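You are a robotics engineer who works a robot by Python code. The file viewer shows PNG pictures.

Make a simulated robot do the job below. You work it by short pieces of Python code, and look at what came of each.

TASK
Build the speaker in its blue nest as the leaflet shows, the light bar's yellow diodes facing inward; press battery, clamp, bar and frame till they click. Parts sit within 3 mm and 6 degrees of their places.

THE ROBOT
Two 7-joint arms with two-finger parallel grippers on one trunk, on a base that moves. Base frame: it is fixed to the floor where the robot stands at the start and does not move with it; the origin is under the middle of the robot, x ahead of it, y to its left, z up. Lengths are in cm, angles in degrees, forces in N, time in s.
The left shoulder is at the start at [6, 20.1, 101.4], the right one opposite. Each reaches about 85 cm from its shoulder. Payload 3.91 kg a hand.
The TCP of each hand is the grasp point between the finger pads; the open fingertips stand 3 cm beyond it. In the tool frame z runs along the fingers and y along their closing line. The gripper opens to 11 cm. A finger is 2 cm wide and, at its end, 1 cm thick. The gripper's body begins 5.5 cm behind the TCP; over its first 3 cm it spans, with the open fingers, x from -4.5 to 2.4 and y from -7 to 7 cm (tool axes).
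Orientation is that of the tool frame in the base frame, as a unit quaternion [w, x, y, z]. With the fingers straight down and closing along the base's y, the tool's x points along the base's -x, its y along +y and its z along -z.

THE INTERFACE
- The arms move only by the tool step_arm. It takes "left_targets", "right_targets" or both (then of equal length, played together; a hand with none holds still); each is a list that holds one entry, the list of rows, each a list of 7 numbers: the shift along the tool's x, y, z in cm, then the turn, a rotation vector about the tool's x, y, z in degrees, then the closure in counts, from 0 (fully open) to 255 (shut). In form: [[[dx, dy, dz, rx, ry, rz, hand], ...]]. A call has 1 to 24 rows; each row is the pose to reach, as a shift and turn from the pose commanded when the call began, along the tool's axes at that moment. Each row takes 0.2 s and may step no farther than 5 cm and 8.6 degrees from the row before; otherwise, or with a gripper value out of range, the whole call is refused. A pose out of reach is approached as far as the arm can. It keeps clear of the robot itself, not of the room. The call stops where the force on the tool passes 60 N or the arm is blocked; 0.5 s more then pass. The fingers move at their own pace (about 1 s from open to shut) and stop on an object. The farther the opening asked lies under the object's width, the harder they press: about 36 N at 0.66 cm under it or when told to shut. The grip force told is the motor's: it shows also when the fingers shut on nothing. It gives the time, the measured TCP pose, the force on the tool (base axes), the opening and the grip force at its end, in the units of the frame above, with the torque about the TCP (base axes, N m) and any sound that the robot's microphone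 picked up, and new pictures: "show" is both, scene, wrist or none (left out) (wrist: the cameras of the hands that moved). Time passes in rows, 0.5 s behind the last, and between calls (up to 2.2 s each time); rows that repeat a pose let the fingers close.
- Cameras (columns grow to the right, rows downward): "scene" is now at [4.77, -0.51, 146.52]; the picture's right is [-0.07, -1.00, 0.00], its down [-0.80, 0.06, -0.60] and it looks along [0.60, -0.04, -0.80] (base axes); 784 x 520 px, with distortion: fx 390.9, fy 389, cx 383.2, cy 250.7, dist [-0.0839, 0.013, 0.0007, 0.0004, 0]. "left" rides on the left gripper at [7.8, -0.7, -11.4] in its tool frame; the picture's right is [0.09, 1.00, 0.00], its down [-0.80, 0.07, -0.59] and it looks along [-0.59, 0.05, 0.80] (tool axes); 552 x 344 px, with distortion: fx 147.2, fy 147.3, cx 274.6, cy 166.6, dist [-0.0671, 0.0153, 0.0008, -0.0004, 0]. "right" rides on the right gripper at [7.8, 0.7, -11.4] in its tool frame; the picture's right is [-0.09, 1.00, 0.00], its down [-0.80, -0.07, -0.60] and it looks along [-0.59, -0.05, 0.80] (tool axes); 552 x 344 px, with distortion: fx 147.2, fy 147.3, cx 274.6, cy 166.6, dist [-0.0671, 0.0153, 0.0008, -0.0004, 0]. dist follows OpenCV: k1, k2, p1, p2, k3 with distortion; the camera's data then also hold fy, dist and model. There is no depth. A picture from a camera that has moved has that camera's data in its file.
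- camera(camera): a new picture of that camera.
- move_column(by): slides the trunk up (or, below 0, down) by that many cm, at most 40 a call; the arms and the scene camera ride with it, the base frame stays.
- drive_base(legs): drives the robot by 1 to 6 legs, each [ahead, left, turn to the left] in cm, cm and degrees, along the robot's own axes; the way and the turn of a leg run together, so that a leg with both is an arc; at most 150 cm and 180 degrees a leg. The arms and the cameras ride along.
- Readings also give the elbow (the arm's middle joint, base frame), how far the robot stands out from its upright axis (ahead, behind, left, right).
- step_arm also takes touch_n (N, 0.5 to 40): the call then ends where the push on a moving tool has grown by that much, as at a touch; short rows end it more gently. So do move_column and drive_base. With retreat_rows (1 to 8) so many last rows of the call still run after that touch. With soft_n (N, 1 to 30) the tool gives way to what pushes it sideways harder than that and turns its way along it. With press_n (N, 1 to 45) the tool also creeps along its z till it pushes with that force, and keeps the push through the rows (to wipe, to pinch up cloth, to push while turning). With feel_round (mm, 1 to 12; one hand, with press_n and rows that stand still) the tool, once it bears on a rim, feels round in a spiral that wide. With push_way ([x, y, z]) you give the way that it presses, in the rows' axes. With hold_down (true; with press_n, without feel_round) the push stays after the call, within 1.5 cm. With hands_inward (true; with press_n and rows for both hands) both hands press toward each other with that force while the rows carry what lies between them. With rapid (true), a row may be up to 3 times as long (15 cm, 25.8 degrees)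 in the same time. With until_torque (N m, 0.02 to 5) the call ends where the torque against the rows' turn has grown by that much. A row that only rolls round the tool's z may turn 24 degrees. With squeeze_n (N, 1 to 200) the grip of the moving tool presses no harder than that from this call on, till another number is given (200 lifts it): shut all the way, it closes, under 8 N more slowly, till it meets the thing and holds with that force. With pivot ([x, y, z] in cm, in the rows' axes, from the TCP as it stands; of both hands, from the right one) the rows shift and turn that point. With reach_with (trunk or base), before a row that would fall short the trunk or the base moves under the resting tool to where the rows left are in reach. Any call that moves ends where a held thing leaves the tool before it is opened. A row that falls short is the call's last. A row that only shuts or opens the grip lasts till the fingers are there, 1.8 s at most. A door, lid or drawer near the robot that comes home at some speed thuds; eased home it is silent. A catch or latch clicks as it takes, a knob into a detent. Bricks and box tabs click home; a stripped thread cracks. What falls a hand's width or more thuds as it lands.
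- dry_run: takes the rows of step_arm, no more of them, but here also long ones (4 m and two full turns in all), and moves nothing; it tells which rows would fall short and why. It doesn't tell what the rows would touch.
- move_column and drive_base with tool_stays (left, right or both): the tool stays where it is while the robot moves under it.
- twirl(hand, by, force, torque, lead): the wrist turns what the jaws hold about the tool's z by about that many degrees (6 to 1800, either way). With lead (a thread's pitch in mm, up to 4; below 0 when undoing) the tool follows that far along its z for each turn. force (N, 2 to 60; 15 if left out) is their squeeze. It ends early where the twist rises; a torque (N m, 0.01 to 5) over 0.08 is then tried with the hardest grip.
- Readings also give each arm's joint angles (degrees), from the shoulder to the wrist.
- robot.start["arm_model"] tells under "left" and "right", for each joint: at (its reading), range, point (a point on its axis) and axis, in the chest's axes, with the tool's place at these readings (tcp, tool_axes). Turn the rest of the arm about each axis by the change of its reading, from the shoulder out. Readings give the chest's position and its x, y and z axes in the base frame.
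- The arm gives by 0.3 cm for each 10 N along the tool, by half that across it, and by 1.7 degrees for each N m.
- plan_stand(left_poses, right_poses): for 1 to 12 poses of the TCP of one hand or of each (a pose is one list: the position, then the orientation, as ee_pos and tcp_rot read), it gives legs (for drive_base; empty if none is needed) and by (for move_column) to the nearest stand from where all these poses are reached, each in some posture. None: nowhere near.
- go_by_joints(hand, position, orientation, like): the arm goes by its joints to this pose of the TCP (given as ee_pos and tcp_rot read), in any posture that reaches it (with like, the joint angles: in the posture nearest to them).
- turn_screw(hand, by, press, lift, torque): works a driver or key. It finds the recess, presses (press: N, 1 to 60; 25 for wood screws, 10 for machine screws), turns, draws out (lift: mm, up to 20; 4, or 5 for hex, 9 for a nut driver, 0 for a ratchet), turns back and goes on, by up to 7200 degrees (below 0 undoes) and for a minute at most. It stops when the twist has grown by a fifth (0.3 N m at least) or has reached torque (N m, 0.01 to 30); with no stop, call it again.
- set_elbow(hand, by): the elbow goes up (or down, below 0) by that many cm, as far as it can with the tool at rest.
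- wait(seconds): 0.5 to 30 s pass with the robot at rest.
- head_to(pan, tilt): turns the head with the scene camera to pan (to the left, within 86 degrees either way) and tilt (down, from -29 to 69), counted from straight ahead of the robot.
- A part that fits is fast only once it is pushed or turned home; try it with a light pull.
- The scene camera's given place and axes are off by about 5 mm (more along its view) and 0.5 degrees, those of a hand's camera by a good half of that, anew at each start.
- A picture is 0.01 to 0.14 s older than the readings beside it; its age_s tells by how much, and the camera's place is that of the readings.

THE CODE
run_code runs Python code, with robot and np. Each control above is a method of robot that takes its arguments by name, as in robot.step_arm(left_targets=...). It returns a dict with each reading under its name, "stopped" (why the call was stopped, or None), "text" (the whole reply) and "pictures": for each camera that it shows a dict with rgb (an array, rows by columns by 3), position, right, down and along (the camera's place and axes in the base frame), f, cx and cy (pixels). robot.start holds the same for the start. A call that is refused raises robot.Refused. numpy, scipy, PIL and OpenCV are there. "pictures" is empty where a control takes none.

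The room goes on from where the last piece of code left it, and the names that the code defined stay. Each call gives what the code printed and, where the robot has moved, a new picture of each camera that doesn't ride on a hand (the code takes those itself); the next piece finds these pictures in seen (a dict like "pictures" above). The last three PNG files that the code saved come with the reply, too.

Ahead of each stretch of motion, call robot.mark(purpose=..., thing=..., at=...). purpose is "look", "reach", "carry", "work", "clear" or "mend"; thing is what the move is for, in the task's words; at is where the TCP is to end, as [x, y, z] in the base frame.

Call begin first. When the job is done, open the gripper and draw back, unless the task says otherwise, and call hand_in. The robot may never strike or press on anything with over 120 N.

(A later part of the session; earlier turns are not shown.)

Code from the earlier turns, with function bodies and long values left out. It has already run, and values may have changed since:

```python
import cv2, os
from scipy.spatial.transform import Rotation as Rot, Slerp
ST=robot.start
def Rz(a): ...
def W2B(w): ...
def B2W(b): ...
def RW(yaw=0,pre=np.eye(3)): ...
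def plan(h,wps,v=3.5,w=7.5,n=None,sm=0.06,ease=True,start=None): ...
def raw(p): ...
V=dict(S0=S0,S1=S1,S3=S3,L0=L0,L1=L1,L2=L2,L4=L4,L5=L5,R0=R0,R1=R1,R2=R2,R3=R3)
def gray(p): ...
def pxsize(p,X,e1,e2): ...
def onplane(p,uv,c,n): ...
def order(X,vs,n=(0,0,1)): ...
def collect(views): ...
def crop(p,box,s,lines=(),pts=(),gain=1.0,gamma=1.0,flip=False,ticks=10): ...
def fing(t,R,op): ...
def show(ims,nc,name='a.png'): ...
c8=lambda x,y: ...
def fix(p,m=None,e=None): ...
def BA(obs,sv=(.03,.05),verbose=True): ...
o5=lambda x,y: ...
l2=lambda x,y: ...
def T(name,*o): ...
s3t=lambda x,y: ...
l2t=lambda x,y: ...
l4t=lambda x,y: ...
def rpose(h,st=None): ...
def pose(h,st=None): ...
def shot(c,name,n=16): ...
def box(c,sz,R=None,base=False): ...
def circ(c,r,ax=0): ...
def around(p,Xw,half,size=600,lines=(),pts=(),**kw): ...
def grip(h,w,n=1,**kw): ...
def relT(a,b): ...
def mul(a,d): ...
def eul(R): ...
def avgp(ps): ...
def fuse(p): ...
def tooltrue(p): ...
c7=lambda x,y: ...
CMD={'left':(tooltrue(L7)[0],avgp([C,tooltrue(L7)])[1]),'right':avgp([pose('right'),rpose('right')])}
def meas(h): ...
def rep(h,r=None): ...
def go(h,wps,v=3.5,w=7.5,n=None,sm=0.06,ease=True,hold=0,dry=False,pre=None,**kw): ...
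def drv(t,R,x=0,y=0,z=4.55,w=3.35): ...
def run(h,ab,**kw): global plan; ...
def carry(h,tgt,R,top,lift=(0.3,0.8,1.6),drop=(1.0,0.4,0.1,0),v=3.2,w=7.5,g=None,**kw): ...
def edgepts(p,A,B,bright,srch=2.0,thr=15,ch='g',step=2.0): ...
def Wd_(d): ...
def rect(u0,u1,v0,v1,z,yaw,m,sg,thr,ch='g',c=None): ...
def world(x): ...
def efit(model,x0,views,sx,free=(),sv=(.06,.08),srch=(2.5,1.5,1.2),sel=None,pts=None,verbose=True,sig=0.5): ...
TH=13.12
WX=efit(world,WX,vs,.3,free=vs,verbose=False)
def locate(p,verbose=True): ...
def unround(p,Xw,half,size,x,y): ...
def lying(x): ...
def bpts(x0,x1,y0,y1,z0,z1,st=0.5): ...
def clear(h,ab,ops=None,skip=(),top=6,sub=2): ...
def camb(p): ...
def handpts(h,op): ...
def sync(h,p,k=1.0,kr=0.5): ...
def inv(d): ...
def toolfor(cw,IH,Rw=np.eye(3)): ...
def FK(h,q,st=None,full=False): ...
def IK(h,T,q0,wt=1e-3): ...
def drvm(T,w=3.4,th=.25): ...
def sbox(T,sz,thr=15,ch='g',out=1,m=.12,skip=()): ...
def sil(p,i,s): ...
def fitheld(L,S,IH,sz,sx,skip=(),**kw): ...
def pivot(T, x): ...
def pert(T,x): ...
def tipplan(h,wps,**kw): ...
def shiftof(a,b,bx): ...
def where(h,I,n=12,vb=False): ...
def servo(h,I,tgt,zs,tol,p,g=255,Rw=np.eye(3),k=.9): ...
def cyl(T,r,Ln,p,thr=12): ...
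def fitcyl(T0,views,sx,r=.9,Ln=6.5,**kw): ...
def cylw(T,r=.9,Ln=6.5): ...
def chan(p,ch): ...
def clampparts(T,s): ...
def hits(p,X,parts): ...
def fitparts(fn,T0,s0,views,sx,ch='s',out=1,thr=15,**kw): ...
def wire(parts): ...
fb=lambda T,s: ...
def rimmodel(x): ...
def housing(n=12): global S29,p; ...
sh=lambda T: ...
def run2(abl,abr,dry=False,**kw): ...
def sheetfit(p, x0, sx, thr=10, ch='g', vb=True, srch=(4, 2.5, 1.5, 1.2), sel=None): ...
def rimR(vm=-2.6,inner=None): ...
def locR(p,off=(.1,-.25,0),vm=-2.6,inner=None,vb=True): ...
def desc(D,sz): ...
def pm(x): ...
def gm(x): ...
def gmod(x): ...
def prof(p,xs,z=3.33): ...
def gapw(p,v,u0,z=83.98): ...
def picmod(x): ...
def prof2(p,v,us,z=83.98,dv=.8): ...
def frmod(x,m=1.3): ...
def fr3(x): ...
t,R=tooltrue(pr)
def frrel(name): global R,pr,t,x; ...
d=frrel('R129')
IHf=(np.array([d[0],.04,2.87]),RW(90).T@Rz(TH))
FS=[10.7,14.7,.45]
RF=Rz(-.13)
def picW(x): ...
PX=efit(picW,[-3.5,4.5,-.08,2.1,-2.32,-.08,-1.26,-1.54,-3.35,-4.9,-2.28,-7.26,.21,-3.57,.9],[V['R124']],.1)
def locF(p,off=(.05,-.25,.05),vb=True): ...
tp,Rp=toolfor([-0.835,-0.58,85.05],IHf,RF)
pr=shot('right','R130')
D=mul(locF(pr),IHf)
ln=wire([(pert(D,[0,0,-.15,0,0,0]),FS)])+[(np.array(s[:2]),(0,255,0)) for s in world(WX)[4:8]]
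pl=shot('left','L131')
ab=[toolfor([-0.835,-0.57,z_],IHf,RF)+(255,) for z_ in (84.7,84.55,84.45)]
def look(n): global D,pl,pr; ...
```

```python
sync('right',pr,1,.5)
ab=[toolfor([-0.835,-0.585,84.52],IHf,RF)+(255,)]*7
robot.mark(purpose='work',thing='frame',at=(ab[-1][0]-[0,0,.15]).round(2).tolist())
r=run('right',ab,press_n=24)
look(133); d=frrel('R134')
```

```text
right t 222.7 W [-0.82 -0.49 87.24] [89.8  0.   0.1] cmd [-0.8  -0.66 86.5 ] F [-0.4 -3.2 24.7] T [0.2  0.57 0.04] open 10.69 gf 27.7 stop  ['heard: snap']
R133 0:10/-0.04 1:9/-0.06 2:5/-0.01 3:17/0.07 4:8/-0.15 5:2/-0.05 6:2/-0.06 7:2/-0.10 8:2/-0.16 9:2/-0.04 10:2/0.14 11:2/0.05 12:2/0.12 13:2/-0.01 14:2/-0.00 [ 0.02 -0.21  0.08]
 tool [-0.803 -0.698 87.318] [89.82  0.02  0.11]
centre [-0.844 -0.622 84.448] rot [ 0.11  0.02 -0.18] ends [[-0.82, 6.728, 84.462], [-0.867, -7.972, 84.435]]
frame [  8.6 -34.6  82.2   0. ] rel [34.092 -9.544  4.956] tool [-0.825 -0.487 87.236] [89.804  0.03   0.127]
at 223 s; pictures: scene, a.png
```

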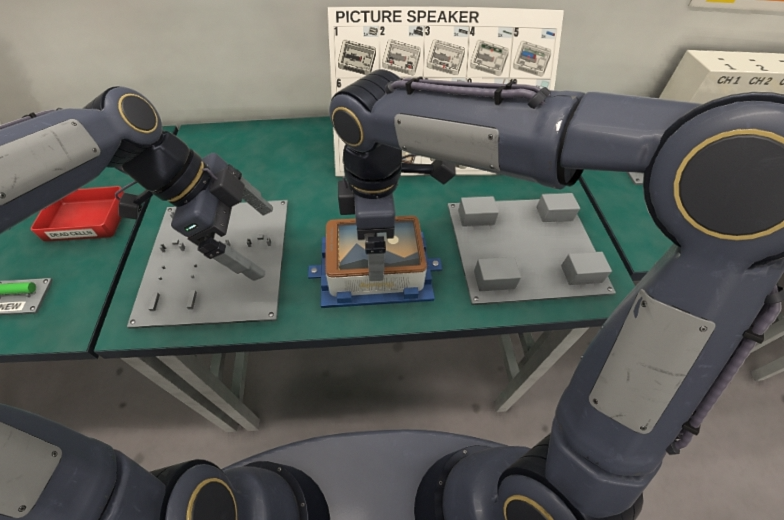

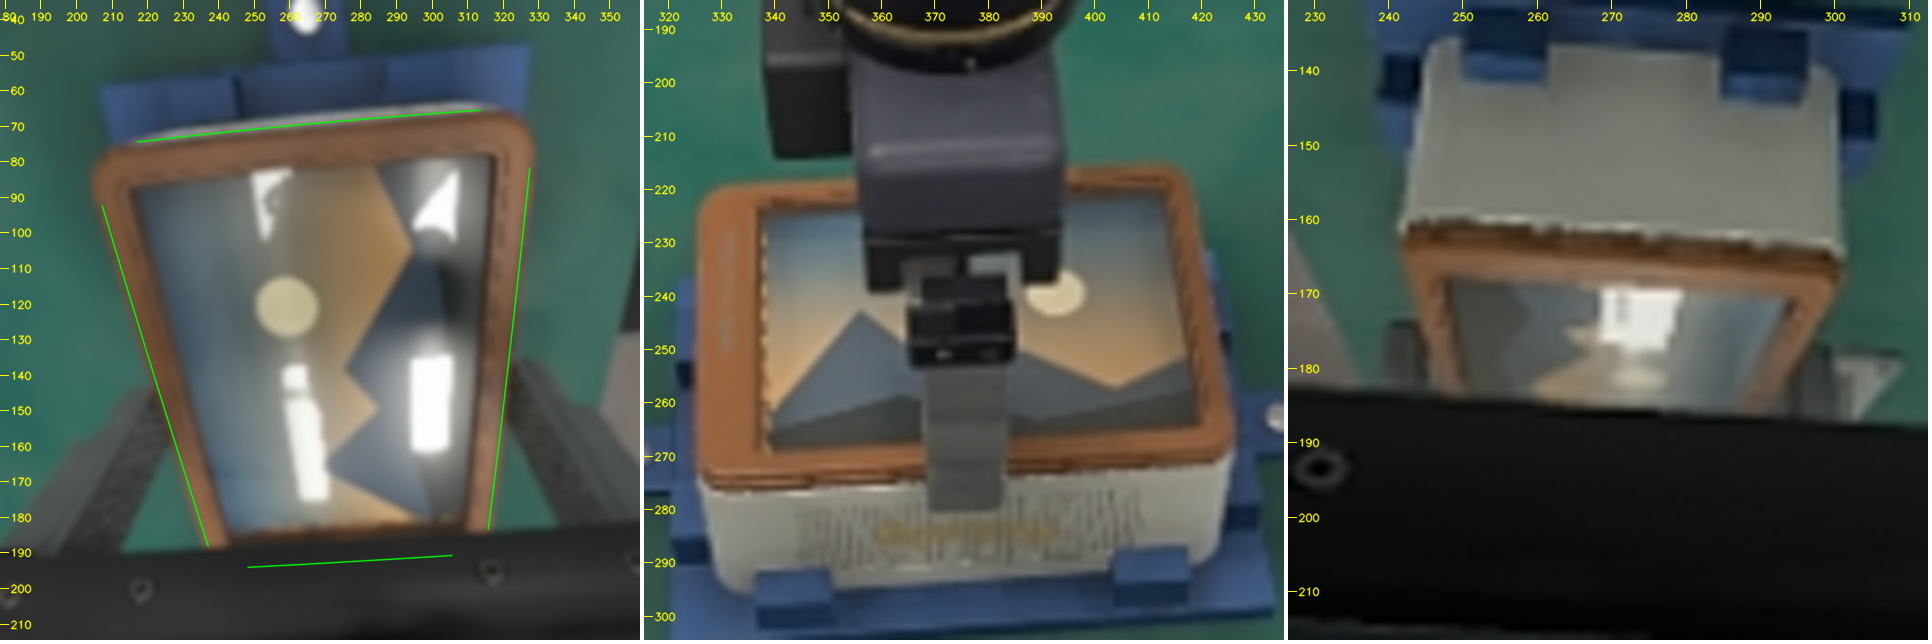

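```python
print([l for l in r['text'].split('\n') if 'heard' in l or 'mean' in l])
c=CMD['right']; w=B2W(c[0])
ab=[(W2B([w[0],w[1],z_]),c[1],255) for z_ in (87.0,87.35,87.58,87.58,87.58)]
robot.mark(purpose='work',thing='frame',at=ab[-1][0].round(2).tolist())
r=run('right',ab); print([l for l in r['text'].split('\n') if 'heard' in l or 'mean' in l])
look(135)
print('housing bottom',shiftof(V['L133'],pl,(264,132,283,142)),'frame',shiftof(V['L133'],pl,(238,163,266,175)),'grille',shiftof(V['S133'],V['S135'],(385,278,410,288)),'frame',shiftof(V['S133'],V['S135'],(322,215,350,225)))
```

```text
['left_mean force: [0.1, 0.01, 0.21]', 'right_mean force: [-0.28, -1.56, 21.75]', 'heard: snap']
right t 223.7 W [-0.81 -0.48 87.32] [89.8  0.1  0.1] cmd [-0.8  -0.66 87.58] F [-3.3 -0.8 -4.7] T [ 0.    0.14 -0.23] open 10.69 gf 28.2 stop  []
['left_mean force: [-0.37, 0.08, 0.47]', 'right_mean force: [-2.16, -1.54, -3.44]']
R135 0:10/-0.02 1:9/-0.03 2:5/-0.04 3:17/0.09 4:8/-0.14 5:2/-0.03 6:2/-0.05 7:2/-0.09 8:2/-0.18 9:2/-0.05 10:2/0.14 11:2/0.05 12:2/0.15 13:2/0.03 14:2/0.05 [ 0.01 -0.21  0.02]
 tool [-0.795 -0.701 87.336] [89.79  0.12  0.03]
centre [-0.841 -0.629 84.466] rot [ 0.03  0.12 -0.21] ends [[-0.814, 6.721, 84.469], [-0.868, -7.979, 84.463]]
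housing bottom (array([1.75, 0.  ]), 0.9912540316581726) frame (array([ 0.  , -0.25]), 0.9722855091094971) grille (array([0.   , 0.125]), 0.9462593197822571) frame (array([-0.375,  0.   ]), 0.9694118499755859)
at 224 s; pictures: scene, a.png
```

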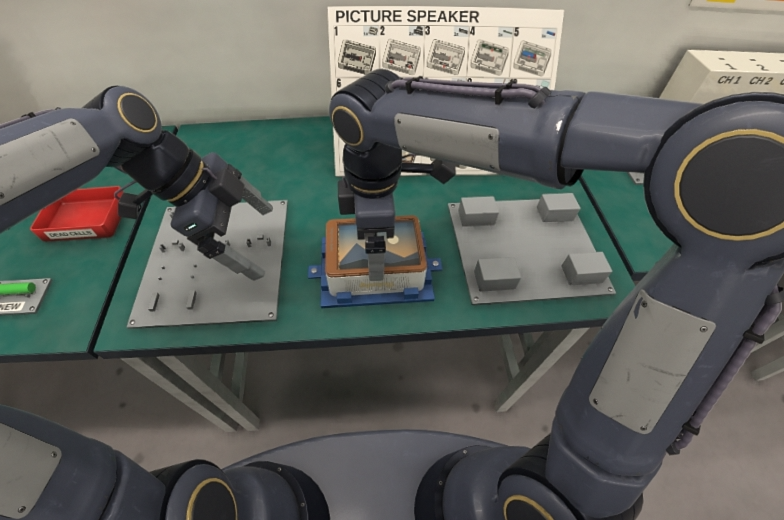

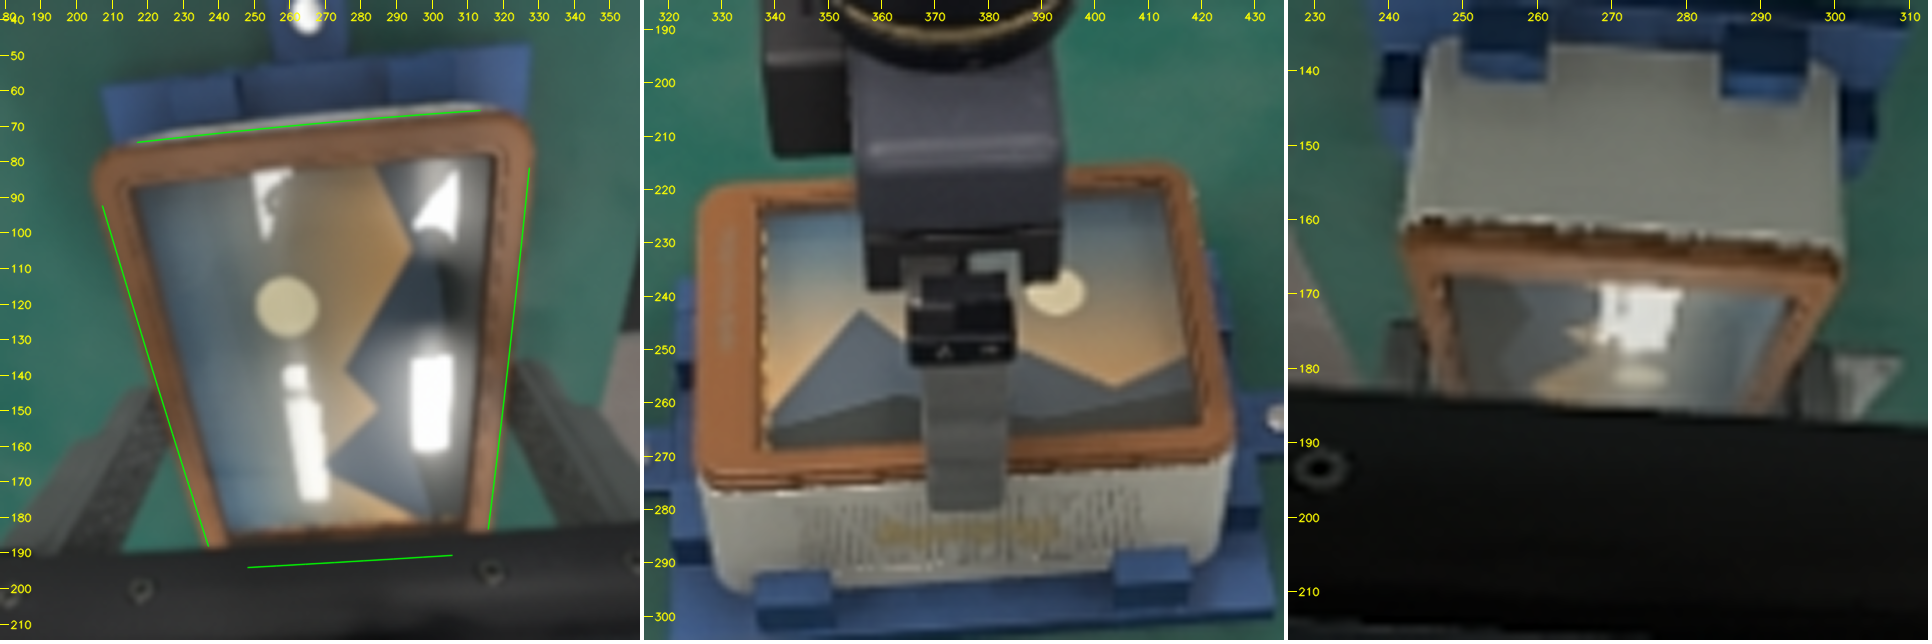

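```python
c=CMD['right']; w=B2W(c[0]); end=W2B([-8,-24,97])
robot.mark(purpose='clear',thing='frame',at=end.round(2).tolist())
p0=W2B([w[0]-.03,w[1],87.4])
run('right',[(p0,c[1],255),(p0,c[1],0)])
print(ST['right_opening'])
if ST['right_opening']>10.9:
    abr=[(p0+[0,0,dz],c[1],0) for dz in(.3,.9,2.0)]
    abr+=plan('right',[(W2B([-2,-4,93.5]),RW(90),0),(end,RW(90),0)],n=9,start=abr[-1][:2])
    abl=plan('left',[(W2B([-6,26,97]),CMD['left'][1],0)],n=12)
    run2(abl,abr,dry=True); run2(abl,abr)
    shot('scene','S60'); shot('left','L136'); shot('right','R136')
    show([around(S60,[-.8,-.6,82],11,900),crop(S60,(420,120,550,178),7.5)],2)
    show([cv2.resize(V['S3']['rgb'],None,fx=1.2,fy=1.2),cv2.resize(S60['rgb'],None,fx=1.2,fy=1.2)],2,'b.png')
```

```text
right t 224.5 W [-0.66 -0.4  87.13] [89.8 -0.4  0. ] cmd [-0.83 -0.66 87.4 ] F [-0.2 -0.6  0.5] T [-0.02 -0.01  0.01] open 11.03 gf 0.1 stop  []
11.03
every row is in reach
left t 227.6 W [-5.82 25.81 97.02] [-89.9  -0.1 -28. ] cmd [-6. 26. 97.] F [-0.6  0.1  0.3] T [-0.01  0.01 -0.02] open 10.96 gf 0.0 stop  []
right t 227.6 W [ -7.93 -23.76  96.47] [90.3 -0.4 -0.3] cmd [ -8. -24.  97.] F [ 0.3 -0.1  0. ] T [-0.02  0.04  0.02] open 11.03 gf 0.1 stop  []
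at 228 s; pictures: scene, a.png, b.png
```

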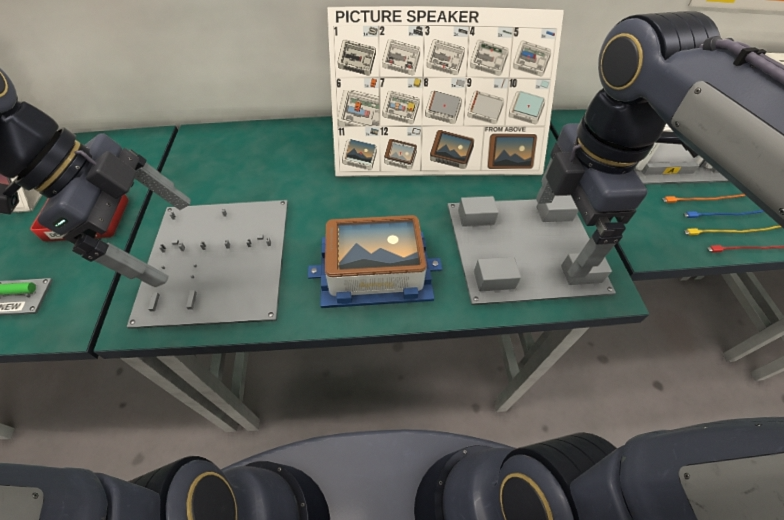

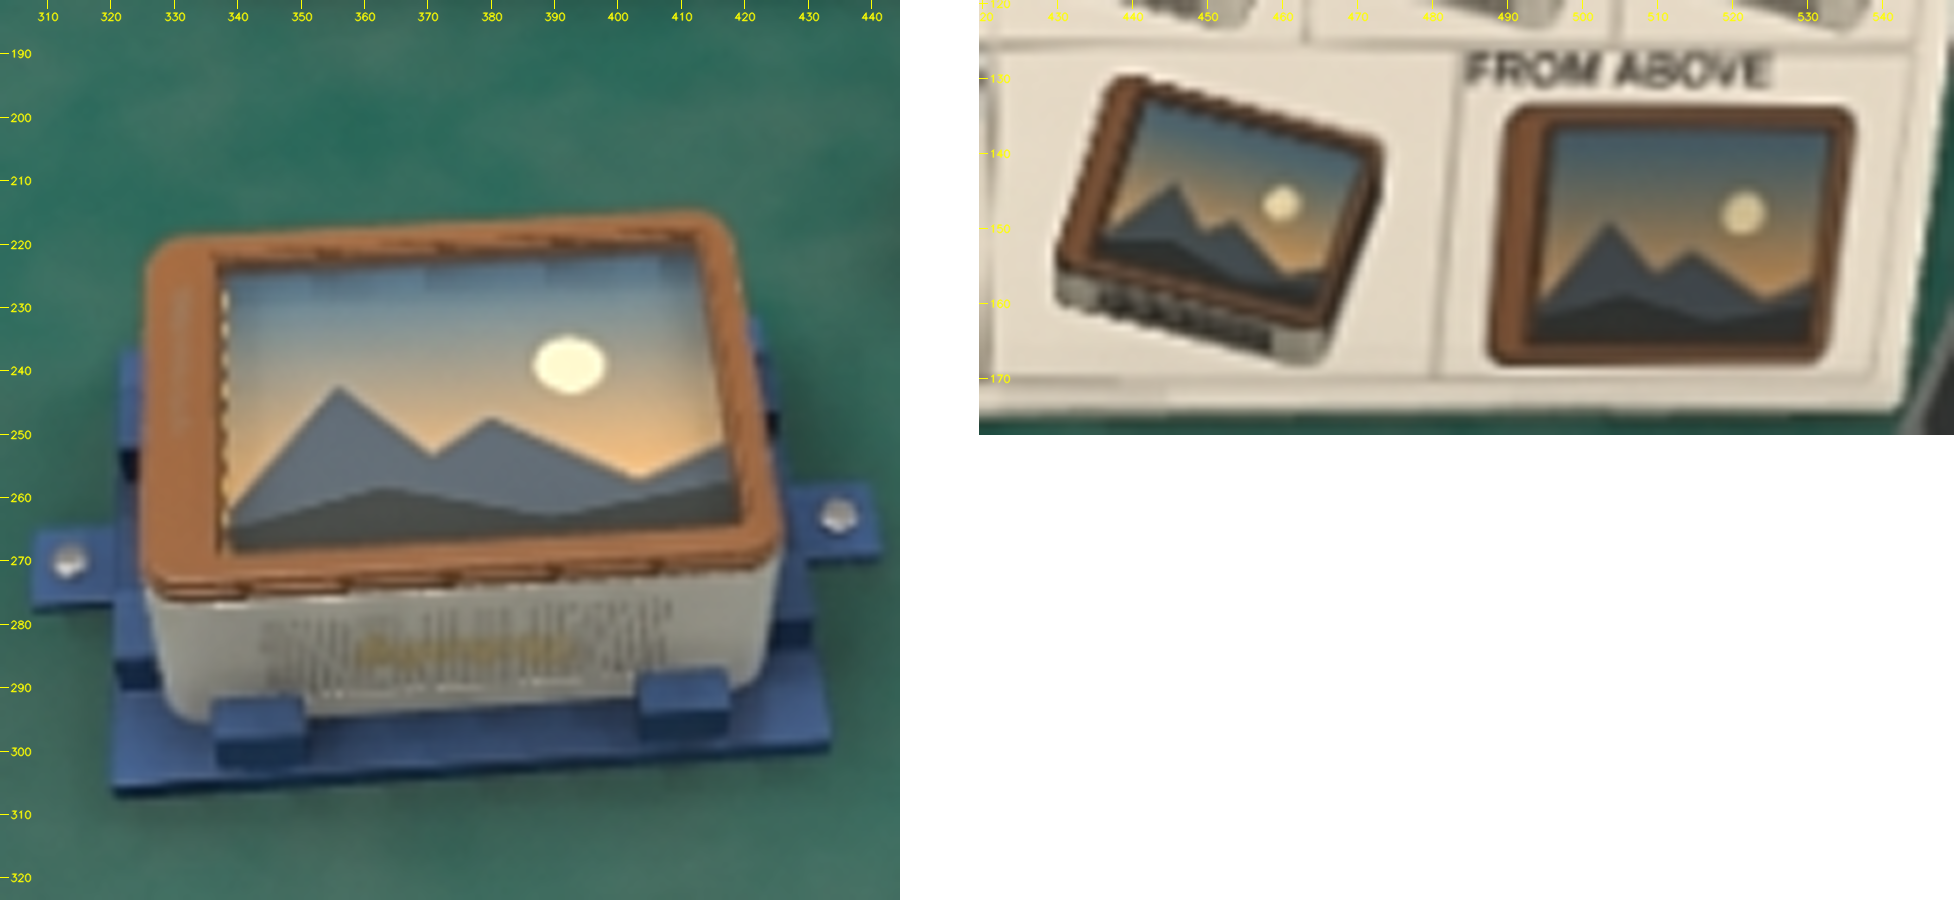

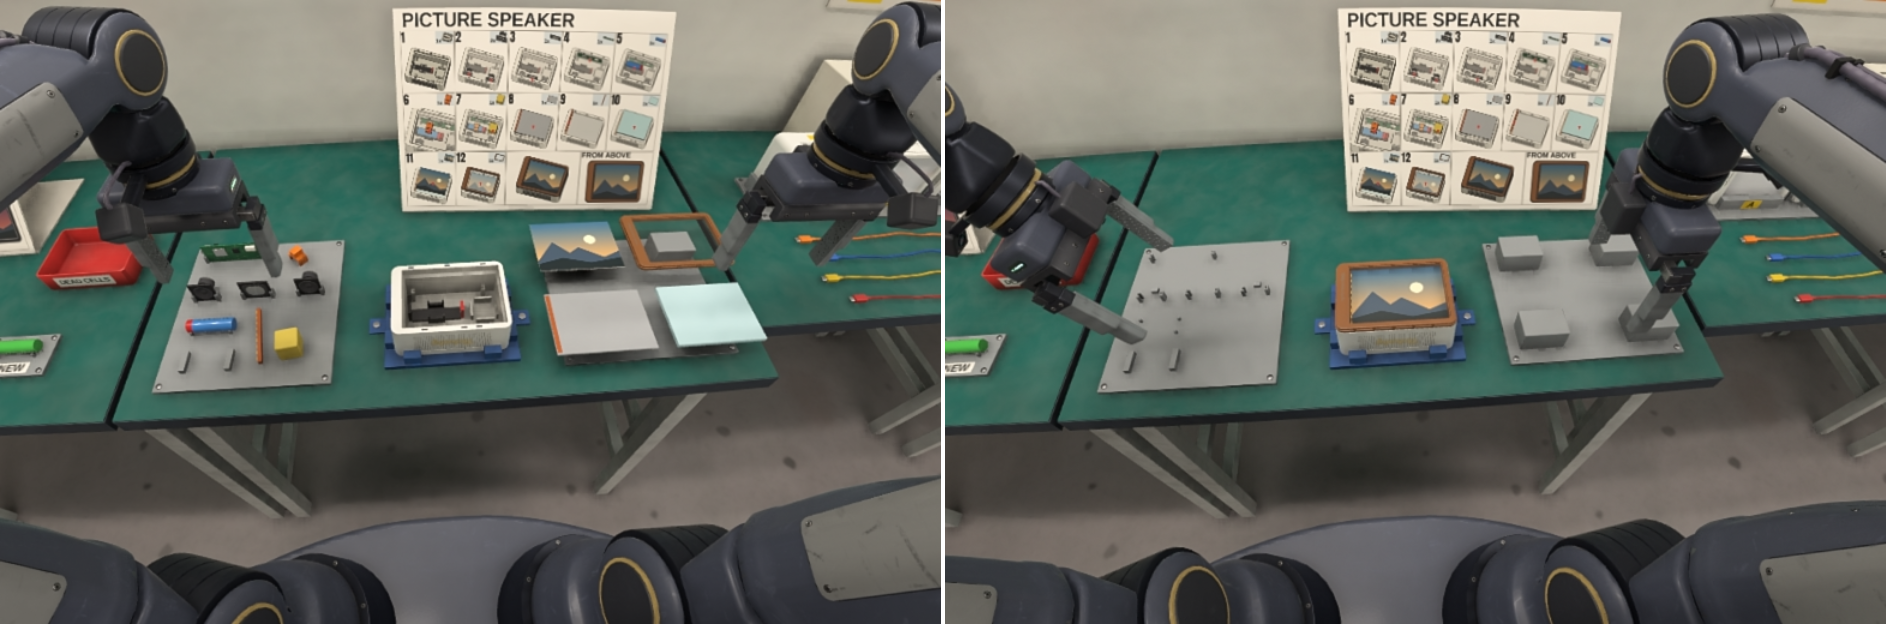

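```python
print('grille vs start',shiftof(V['S3'],S60,(325,280,425,297)),'nest',shiftof(V['S3'],S60,(305,262,321,280)),'frame vs pressed',shiftof(V['S133'],S60,(322,215,350,280)),shiftof(V['S133'],S60,(400,212,430,275)))
show([around(V['S3'],[-.8,-.6,82],11,640),around(S60,[-.8,-.6,82],11,640),around(V['L136'],[-.8,-.6,82],11,640)],3)
```

```text
grille vs start (array([-0.125, -0.375]), 0.9682645797729492) nest (array([0.125, 0.   ]), 0.9812018871307373) frame vs pressed (array([-0.25, -0.25]), 0.9610061049461365) (array([-0.25,  0.  ]), 0.930571973323822)
at 228 s; pictures: a.png
```

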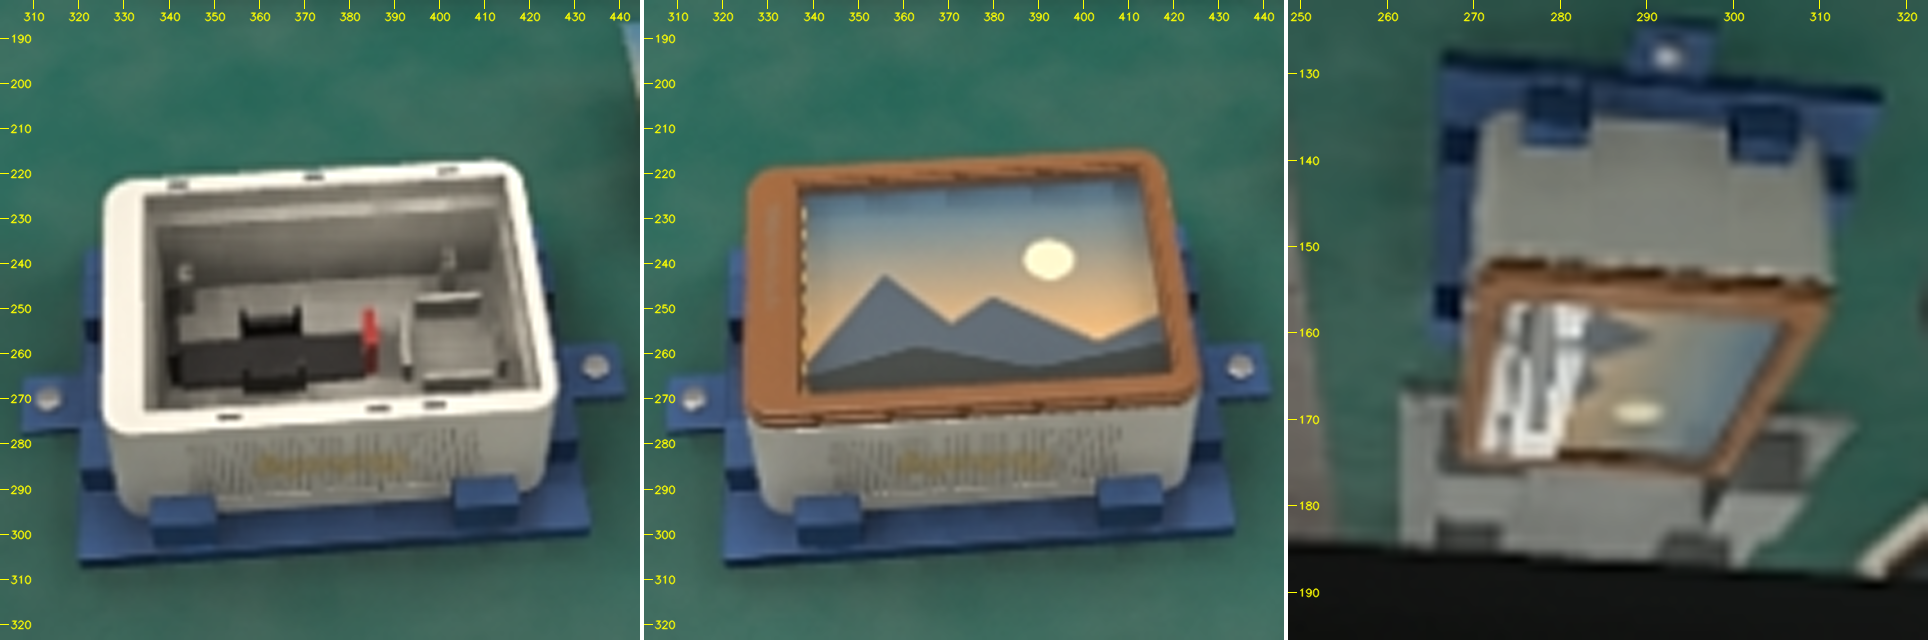

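Request:
hand_in()

```text
Handed in.
```

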